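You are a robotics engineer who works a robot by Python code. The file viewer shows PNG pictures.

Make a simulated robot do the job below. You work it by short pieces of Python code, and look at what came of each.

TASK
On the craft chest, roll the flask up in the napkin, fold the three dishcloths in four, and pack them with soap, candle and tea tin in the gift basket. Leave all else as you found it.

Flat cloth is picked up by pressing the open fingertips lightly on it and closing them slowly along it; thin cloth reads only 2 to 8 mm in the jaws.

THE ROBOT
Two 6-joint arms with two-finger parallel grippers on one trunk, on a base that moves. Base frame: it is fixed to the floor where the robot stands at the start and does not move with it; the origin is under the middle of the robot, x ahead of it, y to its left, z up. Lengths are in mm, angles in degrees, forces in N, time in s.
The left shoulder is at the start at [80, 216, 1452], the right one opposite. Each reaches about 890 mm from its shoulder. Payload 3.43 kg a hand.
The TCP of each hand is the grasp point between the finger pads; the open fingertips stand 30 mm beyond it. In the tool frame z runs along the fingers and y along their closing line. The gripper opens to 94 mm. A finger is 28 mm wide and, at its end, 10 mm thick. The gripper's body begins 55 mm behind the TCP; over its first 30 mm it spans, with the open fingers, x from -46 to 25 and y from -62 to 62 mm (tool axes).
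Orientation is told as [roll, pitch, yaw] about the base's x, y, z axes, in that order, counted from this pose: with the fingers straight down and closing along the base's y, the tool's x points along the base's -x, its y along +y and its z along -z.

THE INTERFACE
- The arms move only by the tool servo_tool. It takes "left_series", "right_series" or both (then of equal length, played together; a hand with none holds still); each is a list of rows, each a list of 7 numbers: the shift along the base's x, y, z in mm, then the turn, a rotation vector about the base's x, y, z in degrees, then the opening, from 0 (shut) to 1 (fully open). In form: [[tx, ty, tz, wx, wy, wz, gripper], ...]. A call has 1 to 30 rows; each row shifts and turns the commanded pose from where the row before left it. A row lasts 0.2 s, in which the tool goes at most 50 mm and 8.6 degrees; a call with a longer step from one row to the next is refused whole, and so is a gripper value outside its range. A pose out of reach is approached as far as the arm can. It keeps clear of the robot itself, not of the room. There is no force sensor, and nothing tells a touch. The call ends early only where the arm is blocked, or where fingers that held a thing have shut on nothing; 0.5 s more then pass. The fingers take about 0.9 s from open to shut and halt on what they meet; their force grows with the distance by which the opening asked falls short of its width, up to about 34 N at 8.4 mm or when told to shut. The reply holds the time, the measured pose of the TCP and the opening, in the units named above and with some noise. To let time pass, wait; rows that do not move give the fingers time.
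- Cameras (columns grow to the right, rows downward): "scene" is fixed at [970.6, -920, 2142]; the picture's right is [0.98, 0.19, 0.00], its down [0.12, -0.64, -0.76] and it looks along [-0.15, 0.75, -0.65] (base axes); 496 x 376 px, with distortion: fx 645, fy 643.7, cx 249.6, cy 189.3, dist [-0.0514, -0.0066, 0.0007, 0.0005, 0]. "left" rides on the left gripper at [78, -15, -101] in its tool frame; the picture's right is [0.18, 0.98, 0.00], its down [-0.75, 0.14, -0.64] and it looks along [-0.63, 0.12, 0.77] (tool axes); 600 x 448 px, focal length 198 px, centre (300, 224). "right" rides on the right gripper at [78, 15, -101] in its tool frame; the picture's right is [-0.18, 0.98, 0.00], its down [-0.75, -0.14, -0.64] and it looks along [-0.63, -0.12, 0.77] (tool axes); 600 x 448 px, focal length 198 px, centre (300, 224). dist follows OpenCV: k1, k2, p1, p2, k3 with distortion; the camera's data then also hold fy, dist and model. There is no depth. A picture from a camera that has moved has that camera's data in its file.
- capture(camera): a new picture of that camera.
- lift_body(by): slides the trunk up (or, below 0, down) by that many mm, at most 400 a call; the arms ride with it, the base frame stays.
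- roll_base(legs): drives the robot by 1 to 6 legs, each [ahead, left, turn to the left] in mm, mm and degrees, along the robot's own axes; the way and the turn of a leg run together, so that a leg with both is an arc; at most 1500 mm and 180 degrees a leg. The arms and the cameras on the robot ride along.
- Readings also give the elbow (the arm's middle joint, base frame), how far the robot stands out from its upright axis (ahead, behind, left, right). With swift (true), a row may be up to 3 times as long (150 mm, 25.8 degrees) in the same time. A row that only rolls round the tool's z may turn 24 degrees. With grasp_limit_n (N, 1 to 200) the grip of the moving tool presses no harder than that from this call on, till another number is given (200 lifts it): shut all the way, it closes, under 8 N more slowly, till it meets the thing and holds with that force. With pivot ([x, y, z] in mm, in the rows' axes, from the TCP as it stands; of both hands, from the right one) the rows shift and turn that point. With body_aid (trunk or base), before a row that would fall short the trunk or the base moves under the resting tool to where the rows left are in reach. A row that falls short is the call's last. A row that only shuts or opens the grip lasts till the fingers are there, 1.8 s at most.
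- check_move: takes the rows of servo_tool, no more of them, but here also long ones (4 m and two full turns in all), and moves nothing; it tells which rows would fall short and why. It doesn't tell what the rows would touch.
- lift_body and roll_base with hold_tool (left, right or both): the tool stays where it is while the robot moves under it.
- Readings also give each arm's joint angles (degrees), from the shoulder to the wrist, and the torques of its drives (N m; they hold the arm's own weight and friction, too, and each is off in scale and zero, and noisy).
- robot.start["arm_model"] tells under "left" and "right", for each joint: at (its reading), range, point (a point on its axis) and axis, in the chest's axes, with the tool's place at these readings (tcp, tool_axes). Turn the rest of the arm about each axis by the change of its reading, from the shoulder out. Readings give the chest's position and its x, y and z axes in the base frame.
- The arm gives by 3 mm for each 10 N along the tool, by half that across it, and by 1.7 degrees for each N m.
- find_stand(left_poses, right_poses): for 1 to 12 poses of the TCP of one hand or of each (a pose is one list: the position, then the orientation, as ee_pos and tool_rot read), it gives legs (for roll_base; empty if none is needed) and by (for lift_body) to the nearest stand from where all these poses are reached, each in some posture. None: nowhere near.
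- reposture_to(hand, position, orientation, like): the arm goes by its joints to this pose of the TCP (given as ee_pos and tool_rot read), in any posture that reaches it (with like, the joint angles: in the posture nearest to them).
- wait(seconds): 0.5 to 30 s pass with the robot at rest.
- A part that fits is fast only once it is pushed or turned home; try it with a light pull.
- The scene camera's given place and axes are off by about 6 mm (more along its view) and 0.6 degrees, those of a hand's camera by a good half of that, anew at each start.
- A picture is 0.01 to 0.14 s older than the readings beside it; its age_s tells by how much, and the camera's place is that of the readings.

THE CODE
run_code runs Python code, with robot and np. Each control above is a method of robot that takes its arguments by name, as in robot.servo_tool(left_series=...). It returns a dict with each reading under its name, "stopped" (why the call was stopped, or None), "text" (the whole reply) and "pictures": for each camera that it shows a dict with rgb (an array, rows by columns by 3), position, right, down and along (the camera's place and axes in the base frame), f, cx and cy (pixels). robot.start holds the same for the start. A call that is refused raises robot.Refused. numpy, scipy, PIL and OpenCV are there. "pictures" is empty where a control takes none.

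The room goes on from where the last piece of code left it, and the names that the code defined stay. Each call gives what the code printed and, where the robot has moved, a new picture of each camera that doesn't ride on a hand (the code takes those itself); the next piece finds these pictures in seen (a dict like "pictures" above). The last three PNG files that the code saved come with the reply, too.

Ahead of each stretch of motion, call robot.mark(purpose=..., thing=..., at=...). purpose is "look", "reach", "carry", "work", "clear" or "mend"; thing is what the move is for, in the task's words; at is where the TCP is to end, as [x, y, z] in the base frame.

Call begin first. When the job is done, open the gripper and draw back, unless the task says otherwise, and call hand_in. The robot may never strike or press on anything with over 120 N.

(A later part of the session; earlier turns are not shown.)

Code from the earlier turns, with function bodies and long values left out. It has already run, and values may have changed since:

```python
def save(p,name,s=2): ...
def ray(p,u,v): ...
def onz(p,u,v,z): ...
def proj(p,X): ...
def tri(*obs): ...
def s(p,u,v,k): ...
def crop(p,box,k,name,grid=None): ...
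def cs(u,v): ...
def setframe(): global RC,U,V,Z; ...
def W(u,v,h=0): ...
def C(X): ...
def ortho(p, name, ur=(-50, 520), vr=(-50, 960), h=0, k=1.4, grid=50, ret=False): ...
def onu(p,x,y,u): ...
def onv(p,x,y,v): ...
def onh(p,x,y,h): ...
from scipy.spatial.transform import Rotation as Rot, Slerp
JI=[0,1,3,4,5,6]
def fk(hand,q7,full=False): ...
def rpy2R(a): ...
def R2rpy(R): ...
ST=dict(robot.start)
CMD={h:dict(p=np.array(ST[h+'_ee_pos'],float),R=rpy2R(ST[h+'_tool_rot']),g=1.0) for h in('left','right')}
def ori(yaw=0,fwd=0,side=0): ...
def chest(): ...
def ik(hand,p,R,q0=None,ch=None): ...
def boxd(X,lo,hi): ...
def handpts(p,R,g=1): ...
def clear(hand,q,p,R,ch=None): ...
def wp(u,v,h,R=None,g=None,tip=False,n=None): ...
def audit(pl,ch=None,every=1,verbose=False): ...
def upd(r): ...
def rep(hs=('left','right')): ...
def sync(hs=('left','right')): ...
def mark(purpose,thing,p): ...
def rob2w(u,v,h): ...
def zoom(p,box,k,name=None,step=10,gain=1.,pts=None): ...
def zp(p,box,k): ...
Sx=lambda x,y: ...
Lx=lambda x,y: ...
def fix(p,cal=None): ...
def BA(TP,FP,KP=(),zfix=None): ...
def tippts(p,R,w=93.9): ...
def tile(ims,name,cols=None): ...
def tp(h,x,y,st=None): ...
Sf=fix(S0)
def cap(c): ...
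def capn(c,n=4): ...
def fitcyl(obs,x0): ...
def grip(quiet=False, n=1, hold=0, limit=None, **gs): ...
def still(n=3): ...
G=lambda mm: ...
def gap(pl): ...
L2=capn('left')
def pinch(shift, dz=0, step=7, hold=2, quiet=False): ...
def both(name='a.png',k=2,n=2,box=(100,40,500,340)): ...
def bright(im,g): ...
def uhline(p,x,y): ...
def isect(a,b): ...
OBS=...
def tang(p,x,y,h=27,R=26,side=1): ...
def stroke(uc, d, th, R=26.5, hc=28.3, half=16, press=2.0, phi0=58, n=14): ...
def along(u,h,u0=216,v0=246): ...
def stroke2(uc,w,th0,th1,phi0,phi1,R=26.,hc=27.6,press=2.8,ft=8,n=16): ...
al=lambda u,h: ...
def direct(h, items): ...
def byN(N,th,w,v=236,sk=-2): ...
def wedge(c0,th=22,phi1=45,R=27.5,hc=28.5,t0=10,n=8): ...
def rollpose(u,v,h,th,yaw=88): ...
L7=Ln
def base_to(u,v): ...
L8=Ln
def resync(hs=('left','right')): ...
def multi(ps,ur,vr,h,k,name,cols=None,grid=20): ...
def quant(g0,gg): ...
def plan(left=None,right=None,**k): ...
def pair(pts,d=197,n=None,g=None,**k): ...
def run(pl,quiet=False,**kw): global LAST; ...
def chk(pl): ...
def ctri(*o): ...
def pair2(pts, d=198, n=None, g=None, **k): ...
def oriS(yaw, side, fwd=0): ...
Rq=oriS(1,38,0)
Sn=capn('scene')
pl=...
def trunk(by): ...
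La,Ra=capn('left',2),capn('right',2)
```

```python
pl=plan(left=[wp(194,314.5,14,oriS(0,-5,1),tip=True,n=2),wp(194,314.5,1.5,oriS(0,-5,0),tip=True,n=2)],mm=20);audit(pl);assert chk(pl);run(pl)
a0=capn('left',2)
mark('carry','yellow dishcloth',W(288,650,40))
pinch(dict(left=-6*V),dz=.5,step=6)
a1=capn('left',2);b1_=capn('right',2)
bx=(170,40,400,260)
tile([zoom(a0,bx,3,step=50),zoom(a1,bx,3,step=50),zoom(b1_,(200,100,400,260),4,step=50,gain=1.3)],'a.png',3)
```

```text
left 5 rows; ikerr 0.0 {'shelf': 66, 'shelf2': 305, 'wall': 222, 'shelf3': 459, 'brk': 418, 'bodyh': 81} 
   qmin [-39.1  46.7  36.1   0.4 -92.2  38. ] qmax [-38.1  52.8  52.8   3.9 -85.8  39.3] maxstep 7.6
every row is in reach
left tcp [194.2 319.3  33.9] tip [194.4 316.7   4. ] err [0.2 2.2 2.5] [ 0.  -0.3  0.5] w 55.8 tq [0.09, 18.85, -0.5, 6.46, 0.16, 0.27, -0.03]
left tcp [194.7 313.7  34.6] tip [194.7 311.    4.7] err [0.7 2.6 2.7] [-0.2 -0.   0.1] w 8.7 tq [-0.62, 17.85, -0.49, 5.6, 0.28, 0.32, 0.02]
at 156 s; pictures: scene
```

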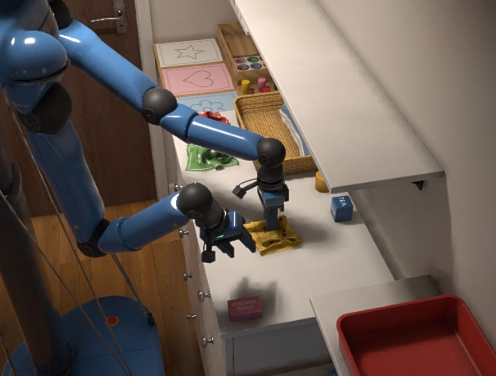

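View /workdir/runs/start0/a.png

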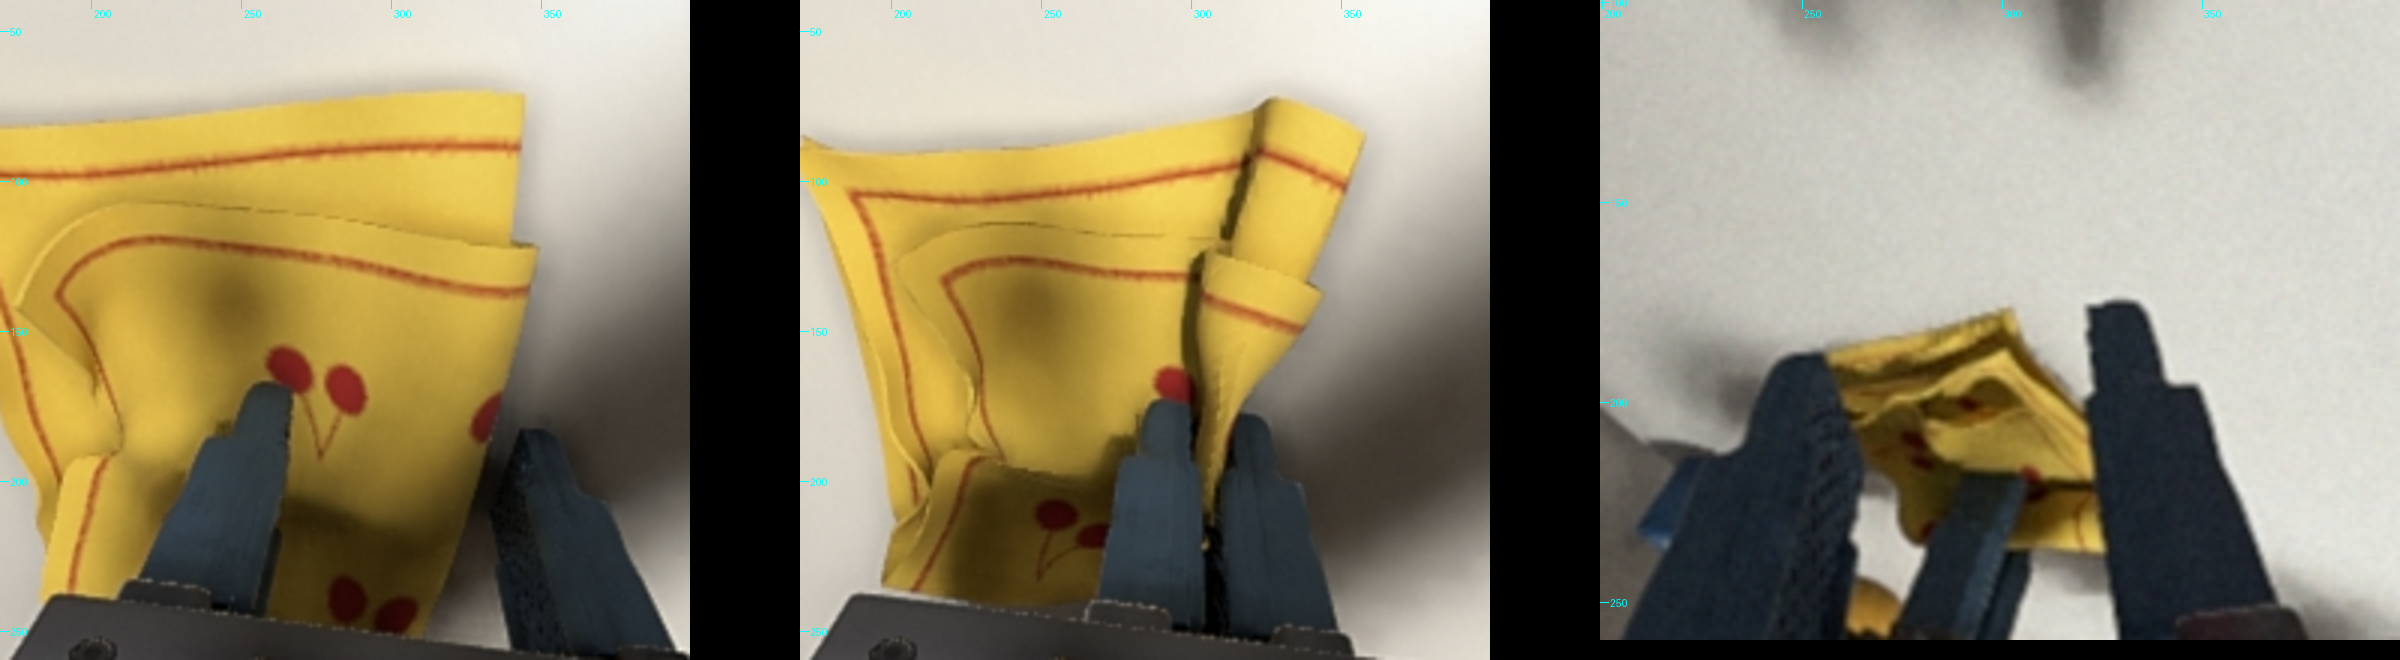

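```python
pl=plan(left=[wp(192,312,50,oriS(0,-15,2),tip=True),wp(190,335,125,oriS(0,-35,6),tip=True),wp(225,440,170,oriS(0,-52,8),tip=True),wp(292,570,165,oriS(0,-55,8),tip=True),wp(294,572,135,oriS(0,-52,4),tip=True)],mm=30)
audit(pl);assert chk(pl);run(pl)
a1=capn('left',2);b1_=capn('right',2);Sn=capn('scene',2)
tile([zoom(a1,(150,20,450,280),2,step=50),zoom(b1_,(150,130,350,290),3,step=50,gain=1.3),zoom(Sn,(220,80,340,190),5)],'a.png',3)
```

```text
left 16 rows; ikerr 0.0 {'shelf': 8, 'shelf2': 303, 'wall': 129, 'shelf3': 130, 'brk': 34, 'bodyh': 93} 
   qmin [-37.7  31.   43.4   6.  -99.7  10. ] qmax [  3.7  50.4  91.7  56.1 -88.3  38. ] maxstep 14.4
every row is in reach
left tcp [292.8 599.  153.2] tip [294.6 575.4 134.8] err [ 0.6  3.4 -0.2] [-0. -0. -0.] w 6.5 tq [-0.08, 19.05, -0.56, 7.59, 0.93, 0.32, 0.08]
at 161 s; pictures: scene, a.png
```

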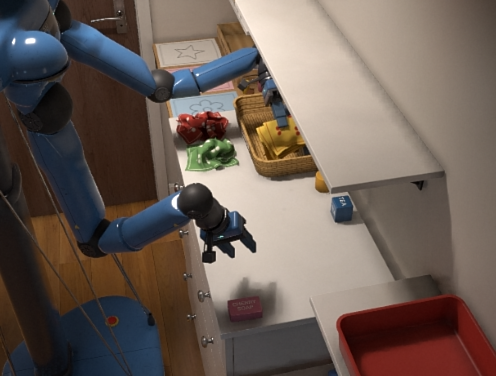

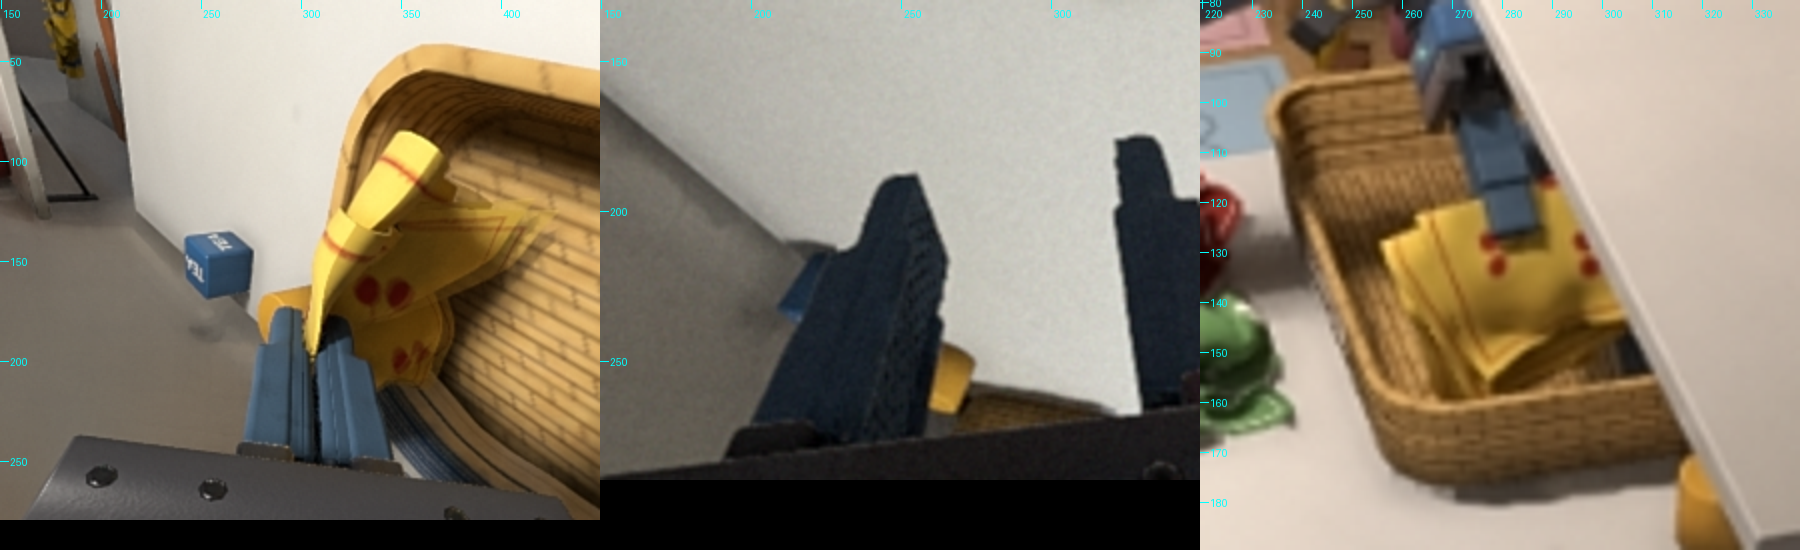

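```python
import time;time.sleep(1.5)
a1=capn('left',2);Sn=capn('scene',4)
tile([zoom(a1,(270,50,470,260),4,step=20),zoom(Sn,(230,100,320,180),10)],'a.png',2)
```

```text
at 162 s; pictures: a.png
```

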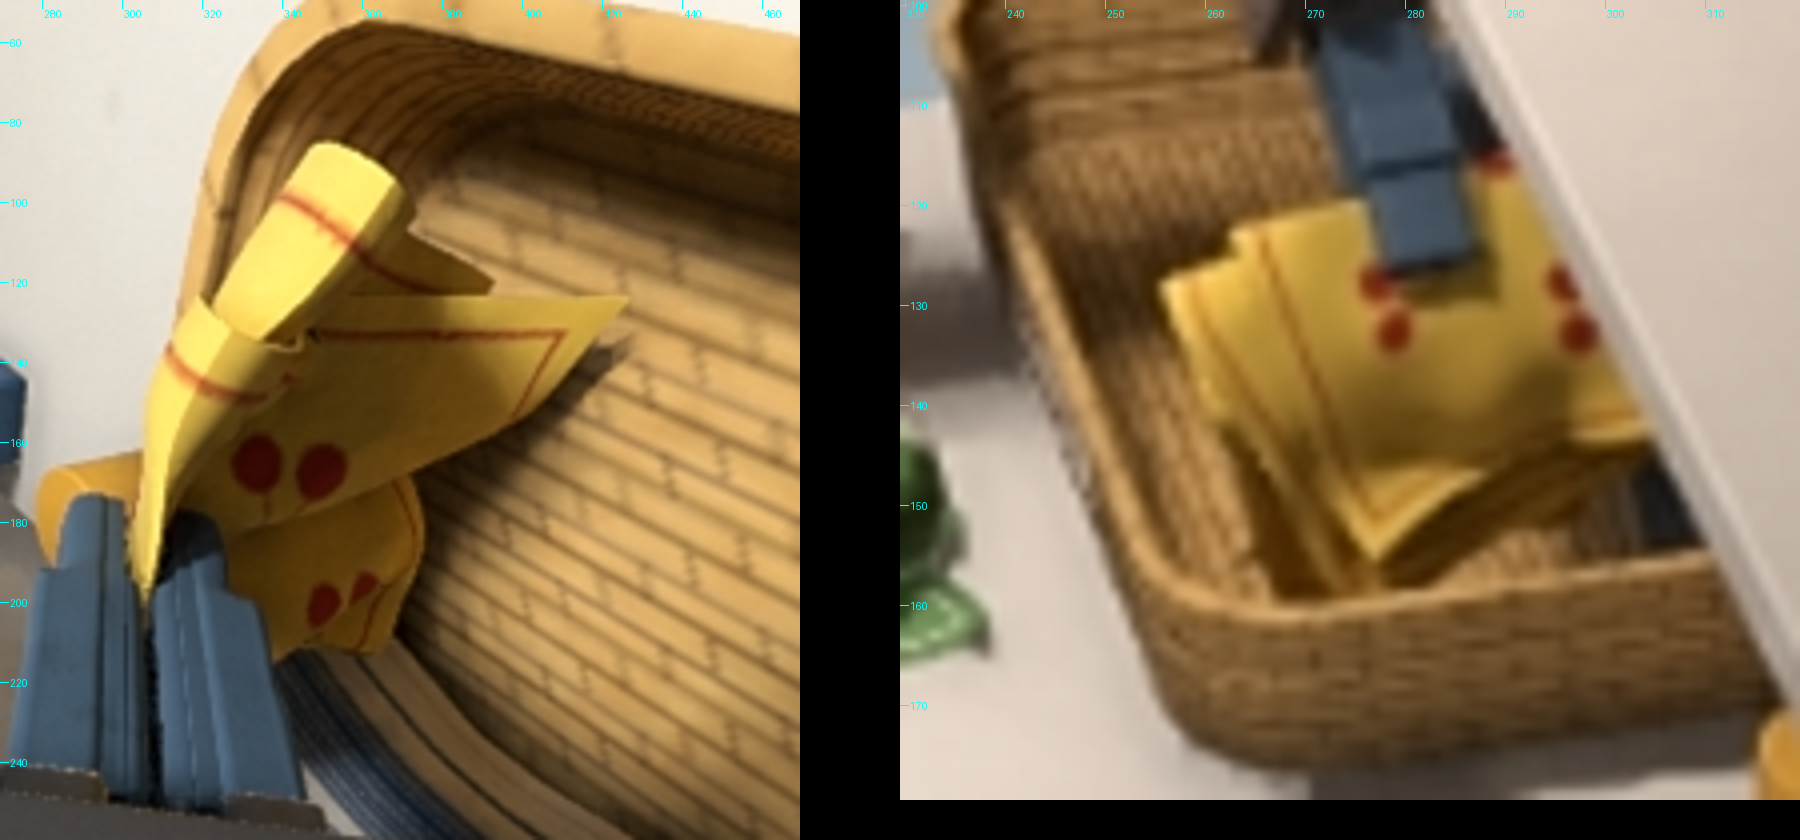

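```python
print(C(a1['position']))
for n,q in dict(bottom=(426,123),second=(392,119),far=(375,180),far2=(365,212)).items(): print(n,[onh(a1,*q,h) for h in(10,25,40,55)])
print('top corner',[onv(Sn,277,155.5,v) for v in(520,535,550,565)])
print('spine near',ctri((Sn,255.5,127.8),(a1,366,92)),ctri((Sn,262.7,123),(a1,338,136)))
print('S lower',[onv(Sn,266.5,158,v) for v in(560,580,600)],[onv(Sn,276,159,v) for v in(540,560,580)])
```

```text
[207.8 667.8 223.3]
bottom [array([248. , 587.5,  10. ]), array([245.2, 593.1,  25. ]), array([242.4, 598.8,  40. ]), array([239.5, 604.4,  55. ])]
second [array([255.3, 554.7,  10. ]), array([252. , 562.6,  25. ]), array([248.6, 570.6,  40. ]), array([245.3, 578.6,  55. ])]
far [array([319.9, 566.6,  10. ]), array([312. , 573.7,  25. ]), array([304.1, 580.8,  40. ]), array([296.3, 587.9,  55. ])]
far2 [array([365.7, 573.4,  10. ]), array([354.6, 580.1,  25. ]), array([343.5, 586.7,  40. ]), array([332.4, 593.3,  55. ])]
top corner [array([267.9, 520. ,  77.4]), array([272.1, 535. ,  65.6]), array([276.4, 550. ,  53.8]), array([280.7, 565. ,  41.9])]
spine near (array([223. , 598.5, 127.4]), [0.1, 0.1]) (array([243.4, 599.1, 140.1]), [1.0, 1.0])
S lower [array([247.5, 560. ,  42. ]), array([252.8, 580. ,  26.2]), array([258.1, 600. ,  10.3])] [array([270.9, 540. ,  49.3]), array([276.6, 560. ,  33.3]), array([282.2, 580. ,  17.4])]
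at 162 s; pictures: none, as the robot has not moved
```

```python
pl=plan(left=[wp(293,598,121,oriS(0,-50,3),tip=True),wp(292,640,84,oriS(0,-47,1),tip=True),wp(292,682,38,oriS(0,-44,0),tip=True),wp(292,698,21,oriS(0,-42,0),tip=True)],mm=18)
audit(pl);assert chk(pl);run(pl)
a1=capn('left',2);Sn=capn('scene',4)
tile([zoom(a1,(170,20,420,260),3,step=20),zoom(Sn,(230,90,320,170),9)],'a.png',2)
```

```text
left 11 rows; ikerr 0.0 {'shelf': 40, 'shelf2': 589, 'wall': 124, 'shelf3': 37, 'brk': 11, 'bodyh': 43} 
   qmin [   4.1   41.2   39.9   41.1 -101.9  -11.4] qmax [ 12.7  47.1  65.7  52.8 -96.1   9.4] maxstep 3.7
every row is in reach
left tcp [292.5 720.2  43.6] tip [292.7 700.   21.4] err [0.5 2.1 0.3] [-0.2 -0.2  0.3] w 6.5 tq [-0.14, 20.07, -0.53, 7.3, 0.85, -0.15, 0.08]
at 165 s; pictures: scene, a.png
```

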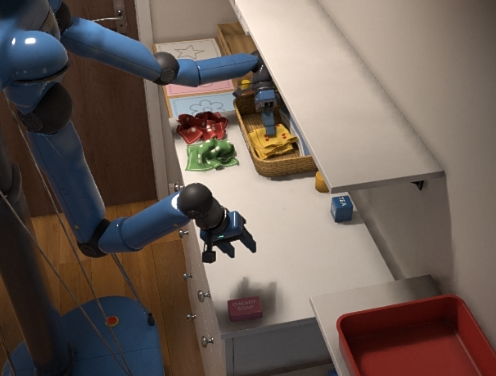

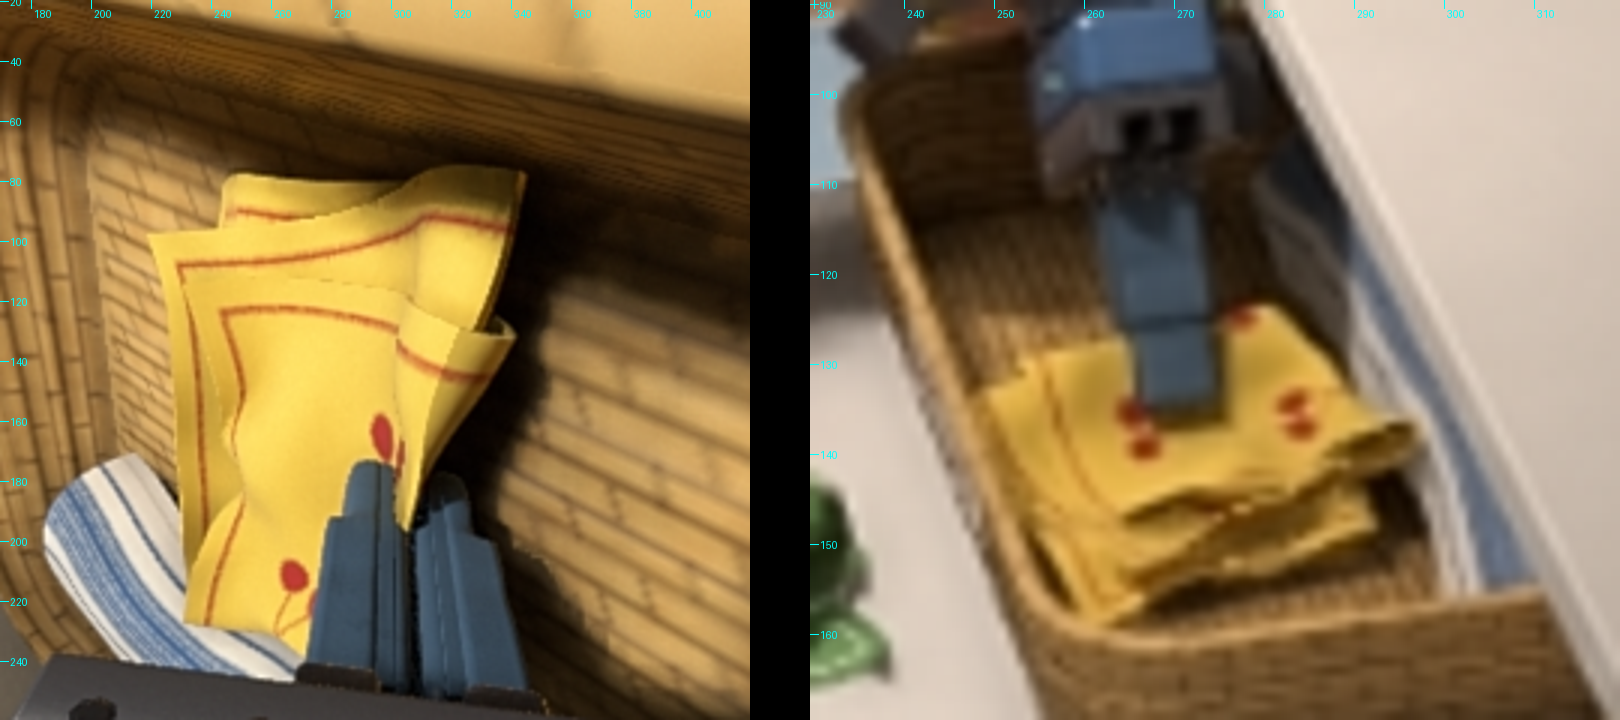

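```python
multi([a1,Sn],(200,400),(530,780),14,3.2,'o.png',2)
zoom(a1,(200,60,350,200),8,'b.png',gain=1.3)
```

```text
[array([214., 777., 130.]), array([-135., -894., 1194.])]
at 165 s; pictures: o.png, b.png
```

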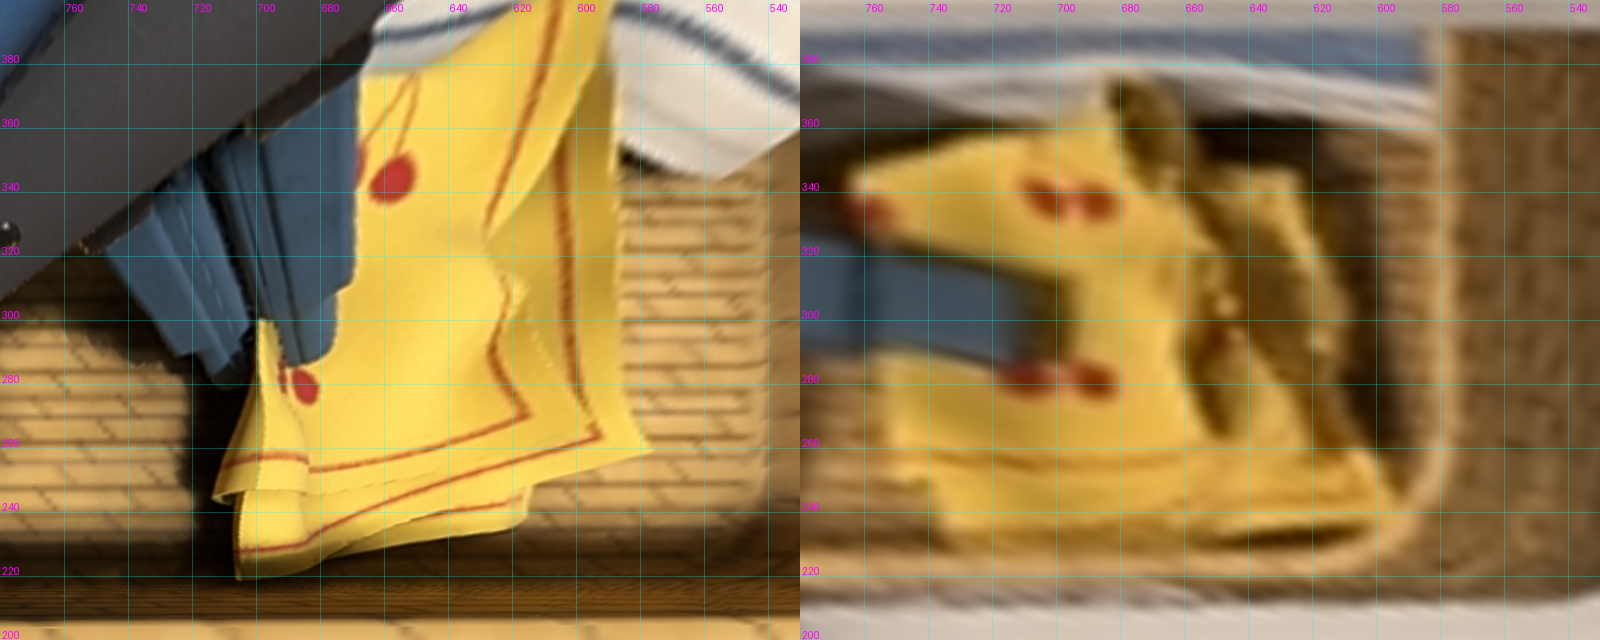

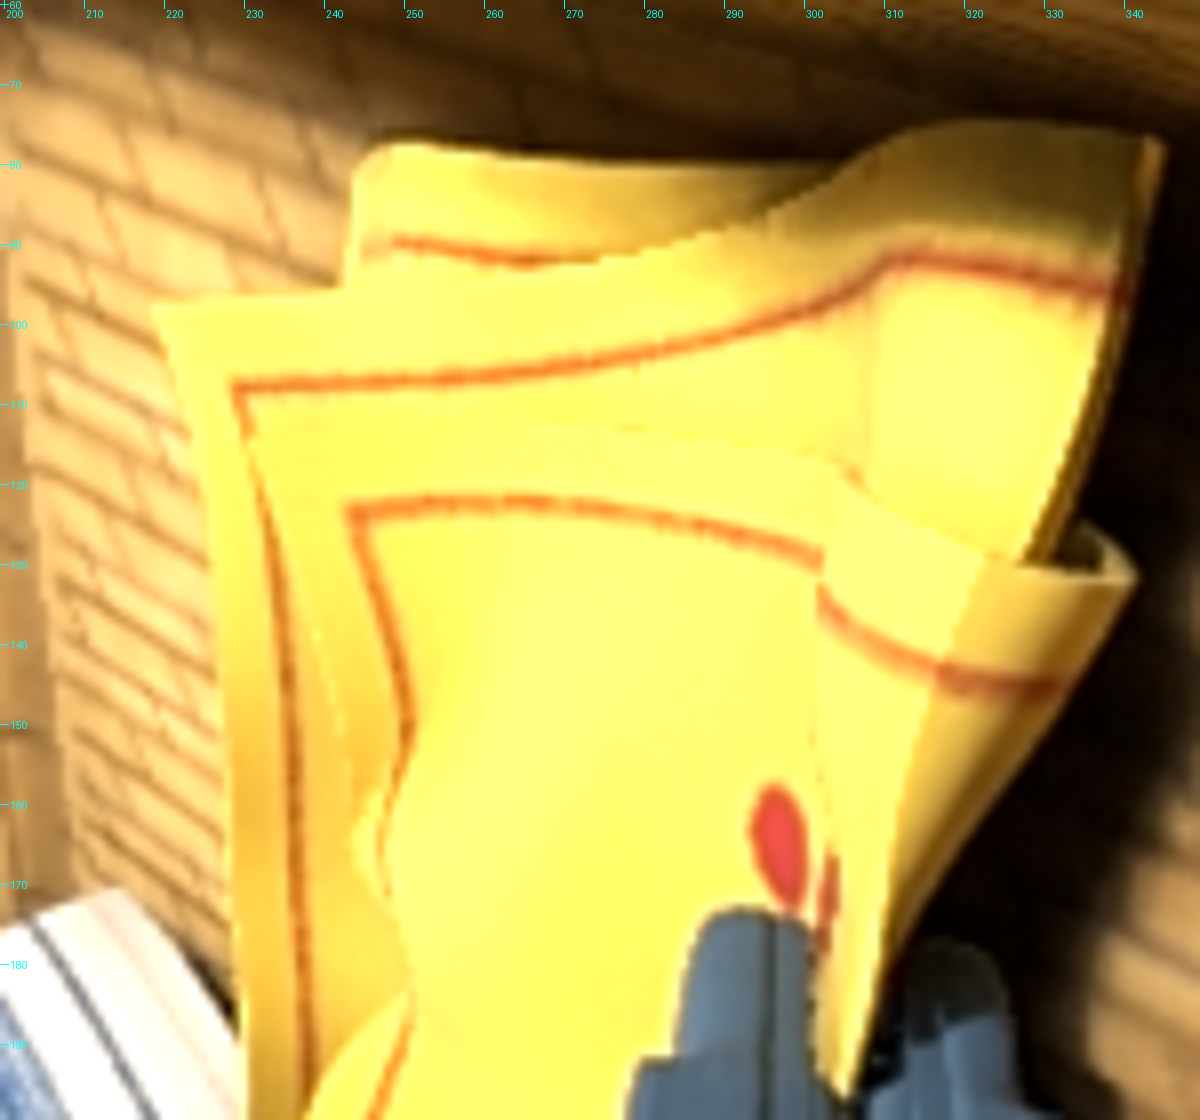

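```python
OBS['brk']=((400,815,280),(480,855,370))
pl=plan(left=[wp(294,706,60,oriS(0,-41,0),tip=True),wp(295,728,98,oriS(0,-39,2),tip=True),wp(295,762,88,oriS(0,-33,2),tip=True),wp(295,792,48,oriS(0,-25,0),tip=True),wp(295,801,19,oriS(0,-21,0),tip=True)],mm=16)
audit(pl);assert chk(pl);mark('mend','yellow dishcloth',pl['left']['p'][-1]);run(pl)
a1=capn('left',2);Sn=capn('scene',4)
tile([zoom(a1,(150,20,400,260),3,step=20,gain=1.2),zoom(Sn,(230,80,320,160),9)],'a.png',2)
multi([a1,Sn],(200,400),(630,880),14,3.2,'o.png',2)
```

```text
left 13 rows; ikerr 0.0 {'shelf': 32, 'shelf2': 702, 'wall': 121, 'shelf3': -3, 'brk': 61, 'bodyh': 51} 
   qmin [  12.7   46.4   41.9   20.5 -107.6  -13.1] qmax [ 16.2  49.   56.4  41.  -97.5  -3.6] maxstep 4.1
every row is in reach
left tcp [295.6 813.9  47.4] tip [295.5 803.1  19.4] err [0.6 2.2 0.4] [-0.1  0.2 -0. ] w 6.2 tq [0.31, 20.18, -0.47, 7.21, 0.4, -0.1, 0.04]
[array([218., 836., 149.]), array([-135., -894., 1194.])]
at 168 s; pictures: scene, a.png, o.png
```

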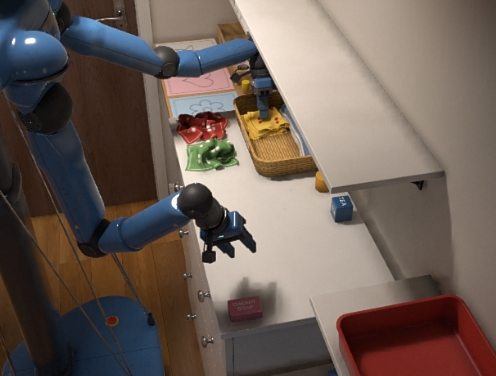

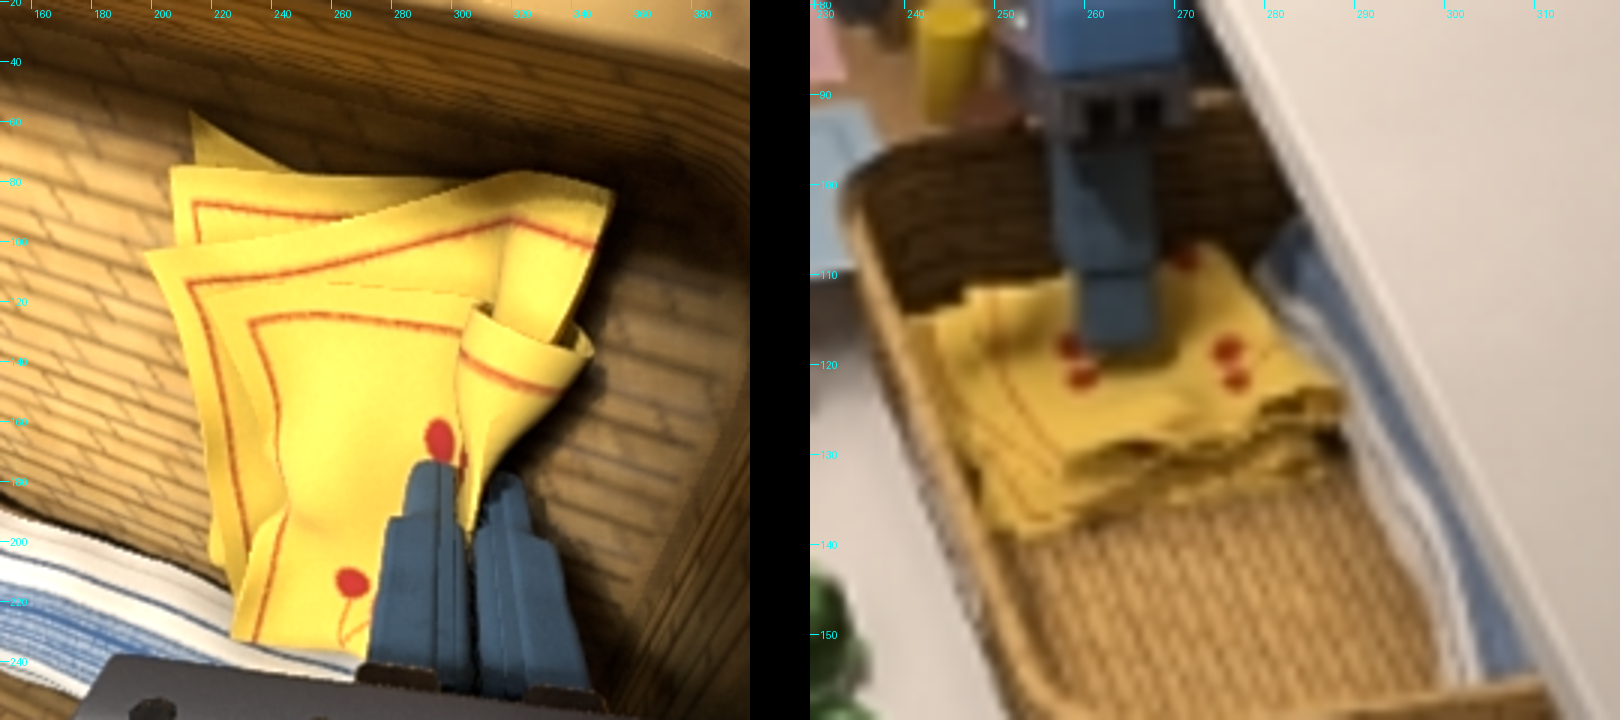

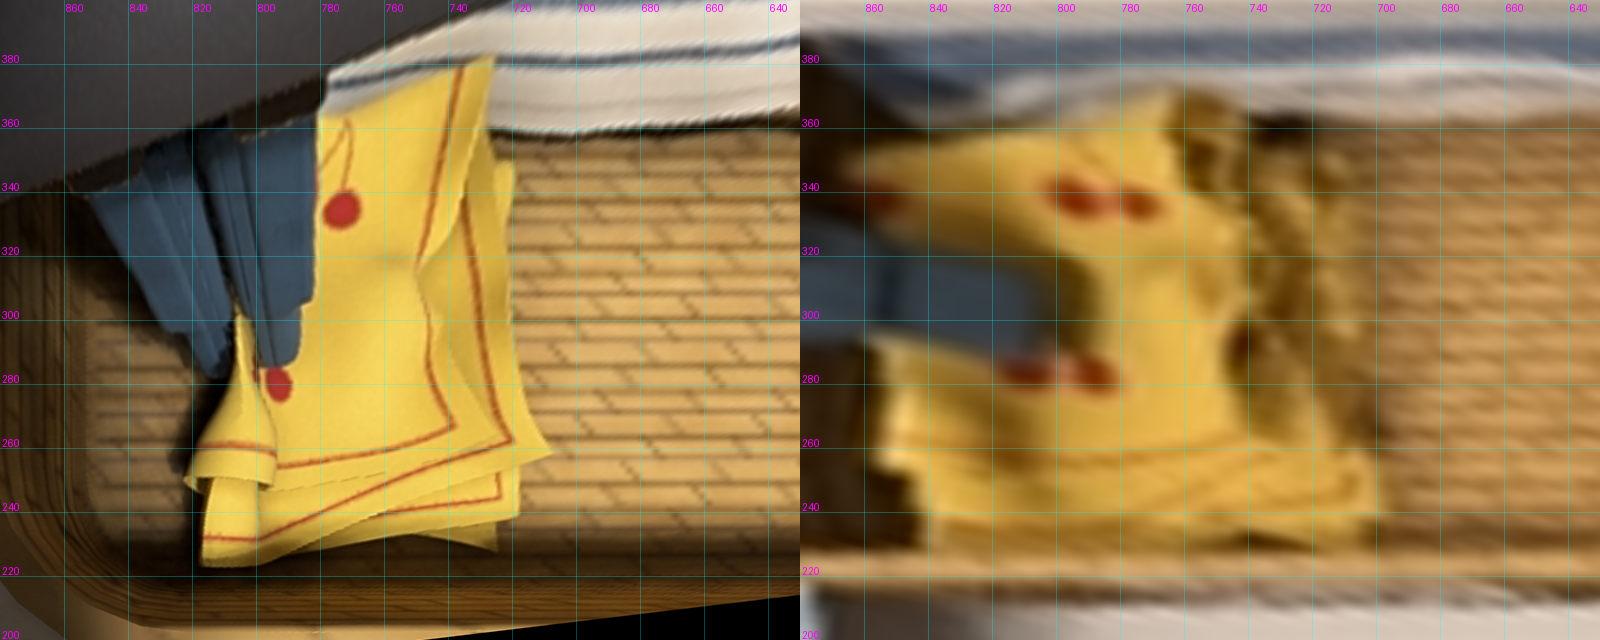

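```python
OBS['shelf3']=((268,950,220),(480,1600,300))
_audit=audit
def audit(pl,ch=None,minc=4):
    ok=True
    for h,d in pl.items():
        q=None;worst=0;cl={};qs=[]
        for i in range(len(d['p'])):
            q,e=ik(h,d['p'][i],d['R'][i],q,ch);q=q.copy();qs.append(q);worst=max(worst,e)
            for k,v in clear(h,q,d['p'][i],d['R'][i],ch).items(): cl[k]=min(cl.get(k,1e9),v)
        qs=np.array(qs)[:,JI]
        print(h,len(d['p']),'rows; ikerr',round(worst,1),{k:v for k,v in cl.items() if v<70},'qmin',qs.min(0),'qmax',qs.max(0))
        ok&=min(cl.values())>=minc
    if len(pl)==2: g_=gap(pl);print('gap',g_);ok&=g_>15
    return ok
def go(pl,purpose=None,thing=None,at=None,quiet=False):
    a=audit(pl);b=chk(pl)
    assert a and b,'path refused'
    if purpose: mark(purpose,thing,at if at is not None else pl['right' if 'right' in pl else 'left']['p'][-1])
    return run(pl,quiet)
Rq=CMD['left']['R'];zq=Rq[:,2];t0=CMD['left']['p']+30*zq
pl=direct('left',[(t0+3*Z,Rq,G(28)),(t0+5*Z,Rq,G(28)),(t0+5*Z,Rq,G(28)),(t0+5*Z-10*zq,Rq,G(28)),(t0+5*Z-28*zq,Rq,G(28)),(t0+5*Z-48*zq-6*U,oriS(0,-20,4),G(28)),(W(272,815,88),oriS(0,-17,11),G(28)),(W(250,802,100),oriS(0,-14,18),G(28)),(W(240,796,104),oriS(0,-12,21),G(28))])
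go(pl,'clear','yellow dishcloth')
a1=capn('left',2);Sn=capn('scene',4)
tile([zoom(a1,(150,20,450,260),3,step=20,gain=1.2),zoom(Sn,(230,80,320,160),9)],'a.png',2)
multi([a1,Sn],(200,400),(630,880),16,3.2,'o.png',2)
```

```text
left 9 rows; ikerr 0.0 {'shelf': 8, 'shelf3': 1, 'brk': 63} qmin [  15.    26.3   45.    17.6 -108.9  -13. ] qmax [ 17.2  49.4 100.   21.2 -98.9  -6.7]
every row is in reach
Traceback (most recent call last):
  File "code82", line 23, in <module>
    go(pl,'clear','yellow dishcloth')
    ~~^^^^^^^^^^^^^^^^^^^^^^^^^^^^^^^
  File "code82", line 18, in go
    assert a and b,'path refused'
           ^^^^^^^
AssertionError: path refused
at 168 s; pictures: scene
```

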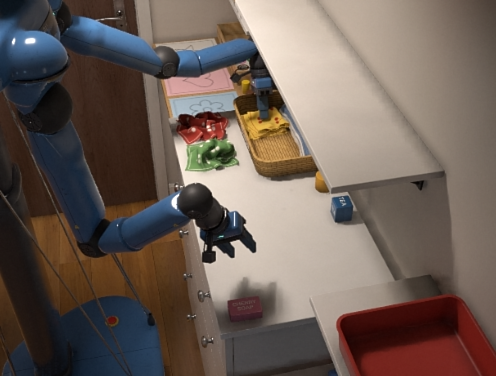

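```python
pl=direct('left',[(t0+3*Z,Rq,G(28)),(t0+5*Z,oriS(0,-20),G(28)),(t0+5*Z,oriS(0,-19),G(28)),(W(295,805,34),oriS(0,-17,2),G(28)),(W(293,809,50),oriS(0,-14,7),G(28)),(W(286,810,68),oriS(0,-12,13),G(28)),(W(270,806,86),oriS(0,-10,19),G(28)),(W(250,798,98),oriS(0,-9,23),G(28)),(W(240,794,102),oriS(0,-8,25),G(28))])
go(pl,'clear','yellow dishcloth')
a1=capn('left',2);Sn=capn('scene',4)
tile([zoom(a1,(150,20,450,260),3,step=20,gain=1.2),zoom(Sn,(230,80,320,160),9)],'a.png',2)
multi([a1,Sn],(200,400),(630,880),16,3.2,'o.png',2)
```

```text
left 9 rows; ikerr 0.0 {'shelf': 20, 'shelf3': 15, 'brk': 63} qmin [  13.2   23.2   45.    13.5 -104.2  -13. ] qmax [ 15.4  48.7 104.   20.5 -98.9  -7.1]
every row is in reach
left tcp [227.4 799.9 129.4] tip [240.1 795.9 102.5] err [0.1 1.8 0.5] [-0.  -0.1  0.2] w 28.2 tq [0.2, 14.88, -0.48, 6.72, 0.38, 0.45, -0.01]
[array([113., 795., 190.]), array([-135., -894., 1194.])]
at 171 s; pictures: scene, a.png, o.png
```

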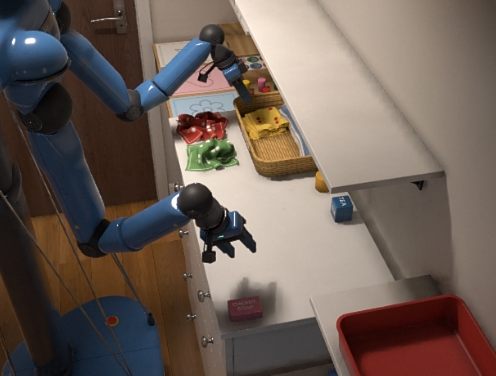

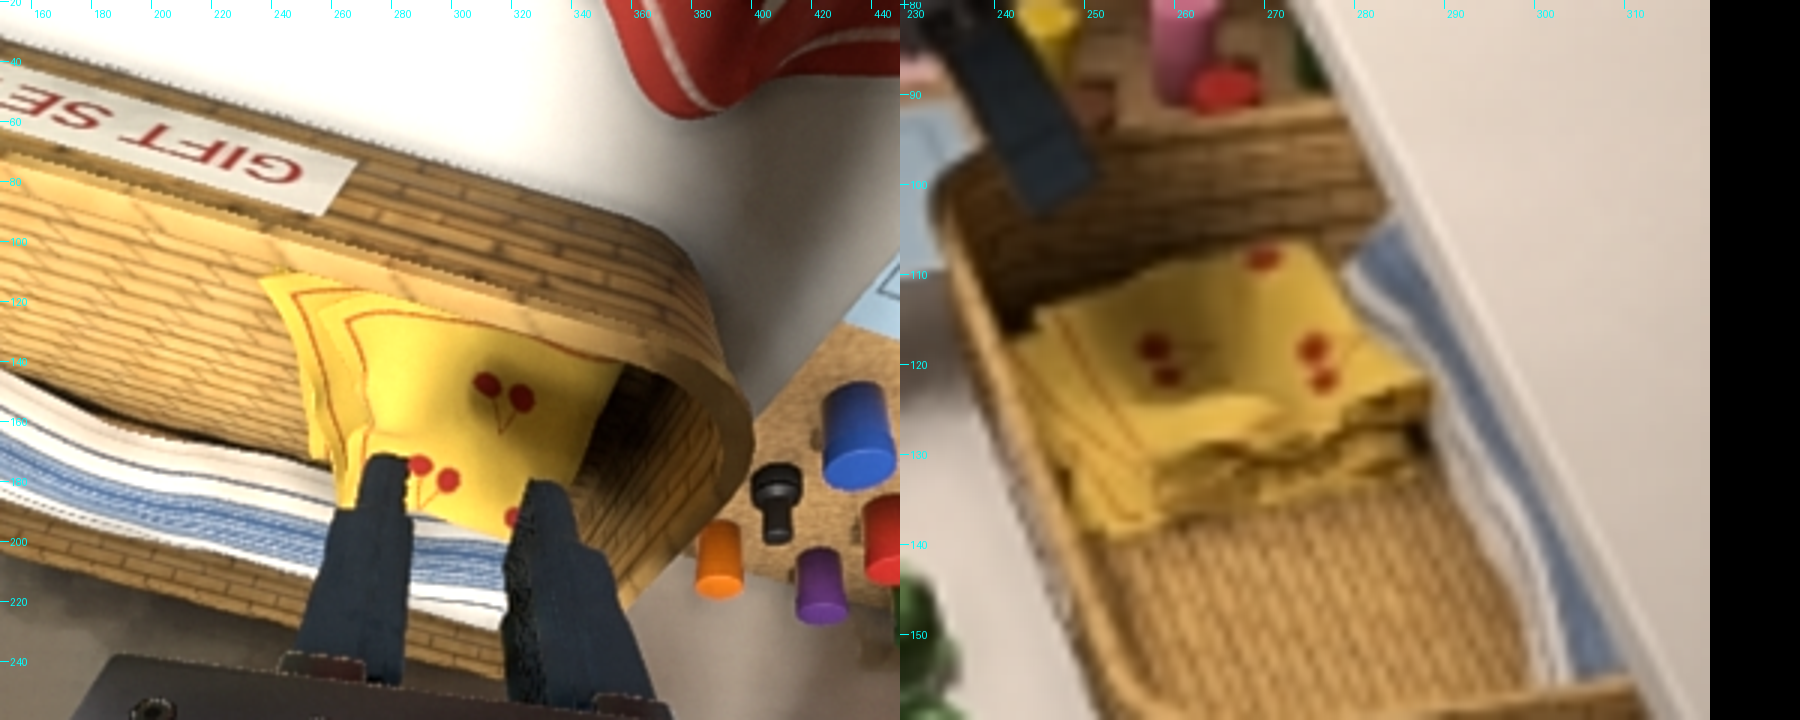

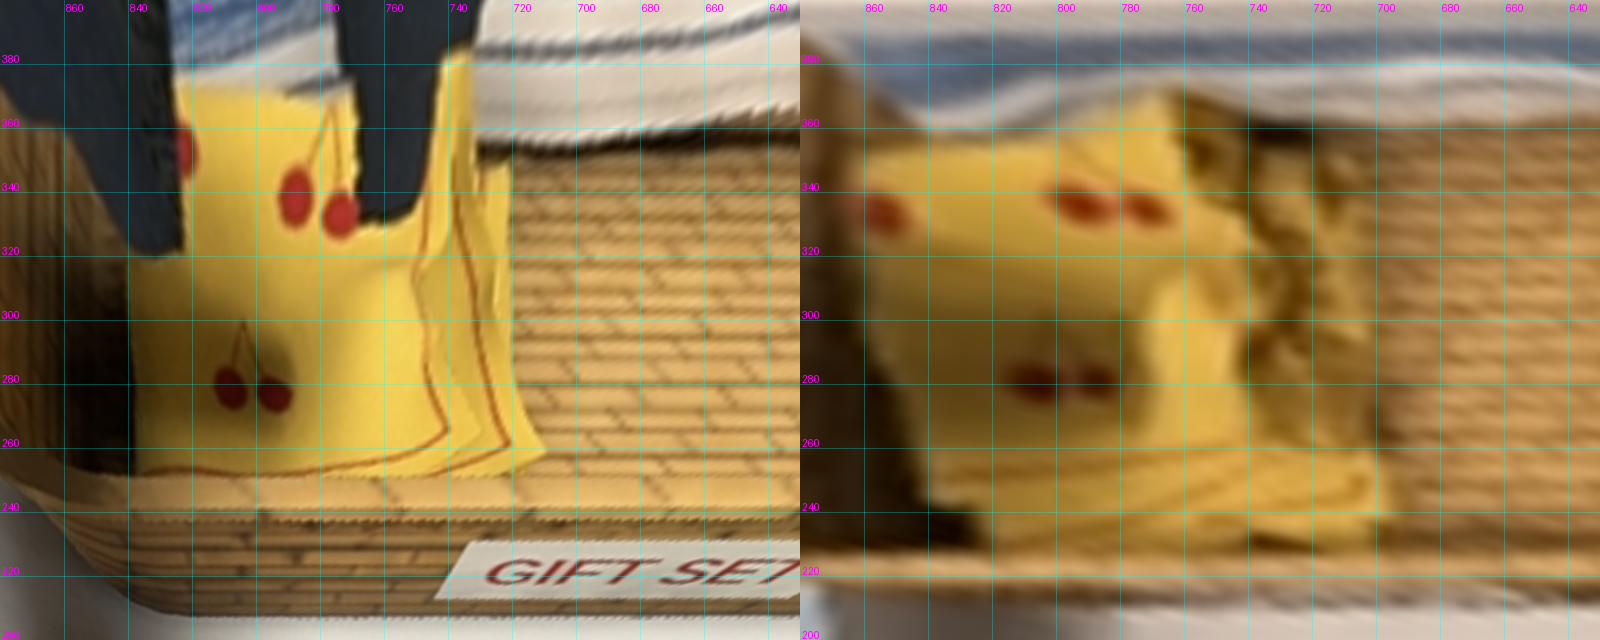

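```python
mark('reach','green dishcloth',W(42,620,96))
trunk(85)
pl=plan(left=[wp(170,790,165,ori(-25,26,-8),G(40),tip=True),wp(90,770,115,ori(-68,18,-8),G(50),tip=True),wp(62,752,80,ori(-90,12,-8),G(50),tip=True)],
        right=[wp(85,330,145,ori(85,25,8),G(46),tip=True),wp(60,520,100,ori(90,15,7),tip=True),wp(44,600,66,ori(90,8,7),tip=True)],mm=40)
go(pl)
La,Ra=both(box=(130,20,470,290),k=3,n=3)
multi([La,Ra,L8,L7,L2,Sf],(0,130),(580,760),2,3.2,'o.png',3)
```

```text
None [177.3, 261.2, 1502.5]
left tcp [227.5 800.1 213.8] tip [240.2 796.  186.9] err [0.1 1.8 0.5] [-0.  -0.1  0.2] w 28.2 tq [0.11, 14.81, -0.51, 7.19, 0.31, 0.46, 0.05]
right tcp [ 75.8 162.2 196.2] tip [ 89.8 166.2 170. ] err [0.5 1.3 0.2] [ 0.   0.1 -0.1] w 45.9 tq [0.19, 10.1, 0.31, 6.7, 0.29, 0.29, -0.04]
left 16 rows; ikerr 0.0 {'shelf': 24} qmin [  11.2   -2.4  105.7   10.6 -107.9  -96.9] qmax [  15.6   21.8  122.8   14.9 -104.1  -10.1]
right 16 rows; ikerr 0.0 {} qmin [ -42.    -3.6  100.9   -2.5 -107.9  -92.2] qmax [  26.    12.1  132.1   19.9 -102.4  -48.2]
gap 83
every row is in reach
left tcp [ 55.1 758.2 109.4] tip [ 61.3 753.9  80.4] err [-0.7  2.1  0.3] [-0.3  0.1  0.2] w 50.2 tq [0.42, 7.26, -0.46, 7.19, 0.33, 0.26, 0.06]
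right tcp [ 40.4 597.8  96.6] tip [ 44.6 601.3  67.1] err [0.5 1.5 1.1] [-0.3 -0.1 -0. ] w 45.9 tq [0.37, 13.82, 0.53, 7.57, -0.01, 0.22, -0.08]
[array([ 20., 850., 194.]), array([  8., 510., 179.]), array([ 34., 927., 268.]), array([ 17., 695., 268.]), array([-46., 603., 249.]), array([-135., -894., 1194.])]
at 176 s; pictures: scene, o.png
```

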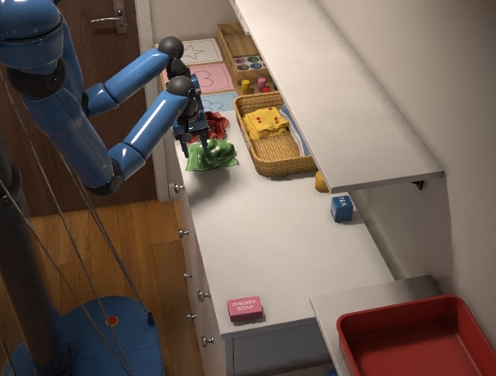

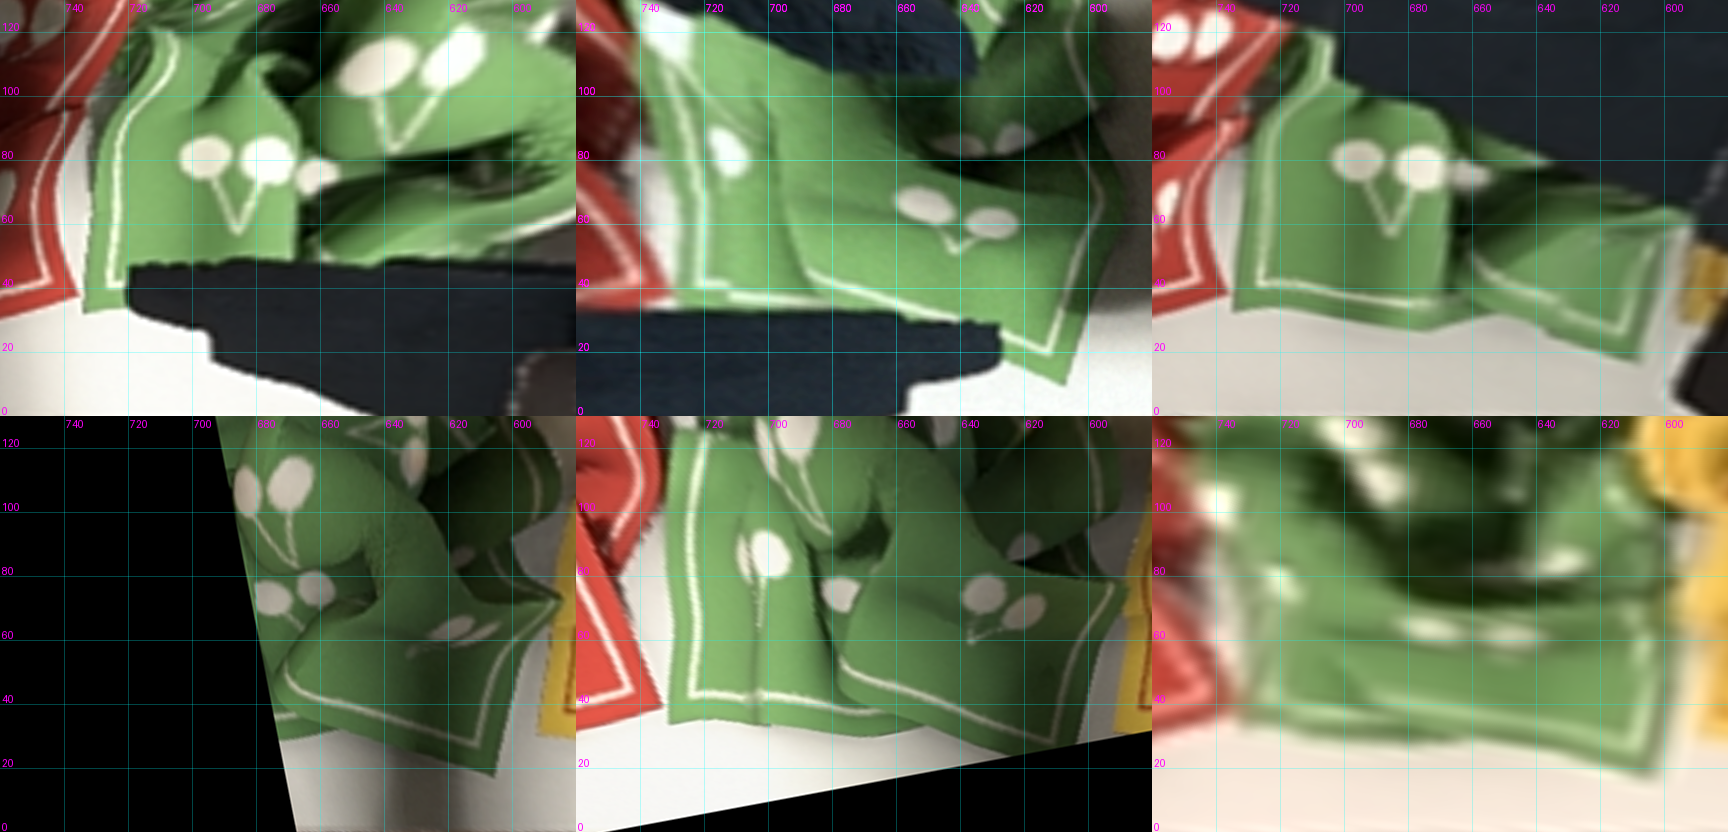

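```python
def oriC(yaw,fwd=0,side=0):
    # closing roughly along U (yaw +-90), whole thing turned by the extra yaw
    b=90 if yaw>0 else -90
    return RC@Rot.from_euler('z',yaw-b,degrees=True).as_matrix()@RC.T@ori(b,fwd,side)
pl=plan(right=[wp(31,612,32,oriC(74,3,2),G(42),tip=True),wp(28.5,614,12,oriC(72,1.5),tip=True,n=2),wp(28.5,614,-1,tip=True,n=2)],mm=25)
go(pl,'reach','green dishcloth')
b0=capn('right',2)
mark('work','green dishcloth',W(28,614,33))
pinch(dict(right=-2*U),dz=.5,step=6)
b1_=capn('right',2)
bx=(200,90,400,260)
tile([zoom(b0,bx,4,step=50,gain=1.5),zoom(b1_,bx,4,step=50,gain=1.5)],'a.png',2)
```

```text
right 8 rows; ikerr 0.0 {} qmin [ -45.2   12.6   83.4   -1.7 -102.8  -44.7] qmax [-42.8  16.6  99.2  -0.6 -99.1 -27.2]
every row is in reach
right tcp [ 28.1 615.6  32. ] tip [ 29.  615.4   2. ] err [0.4 1.3 3. ] [ 0.1 -0.3  0.2] w 41.9 tq [-0.13, 13.07, -0.36, 5.63, -0.19, -0.03, -0.03]
right tcp [ 27.2 616.   32.7] tip [ 28.1 615.7   2.7] err [1.5 1.7 3.2] [ 0.  -0.2 -0.1] w 3.1 tq [-0.64, 12.07, 0.12, 5.35, -0.01, -0.4, -0.04]
at 186 s; pictures: scene, a.png
```

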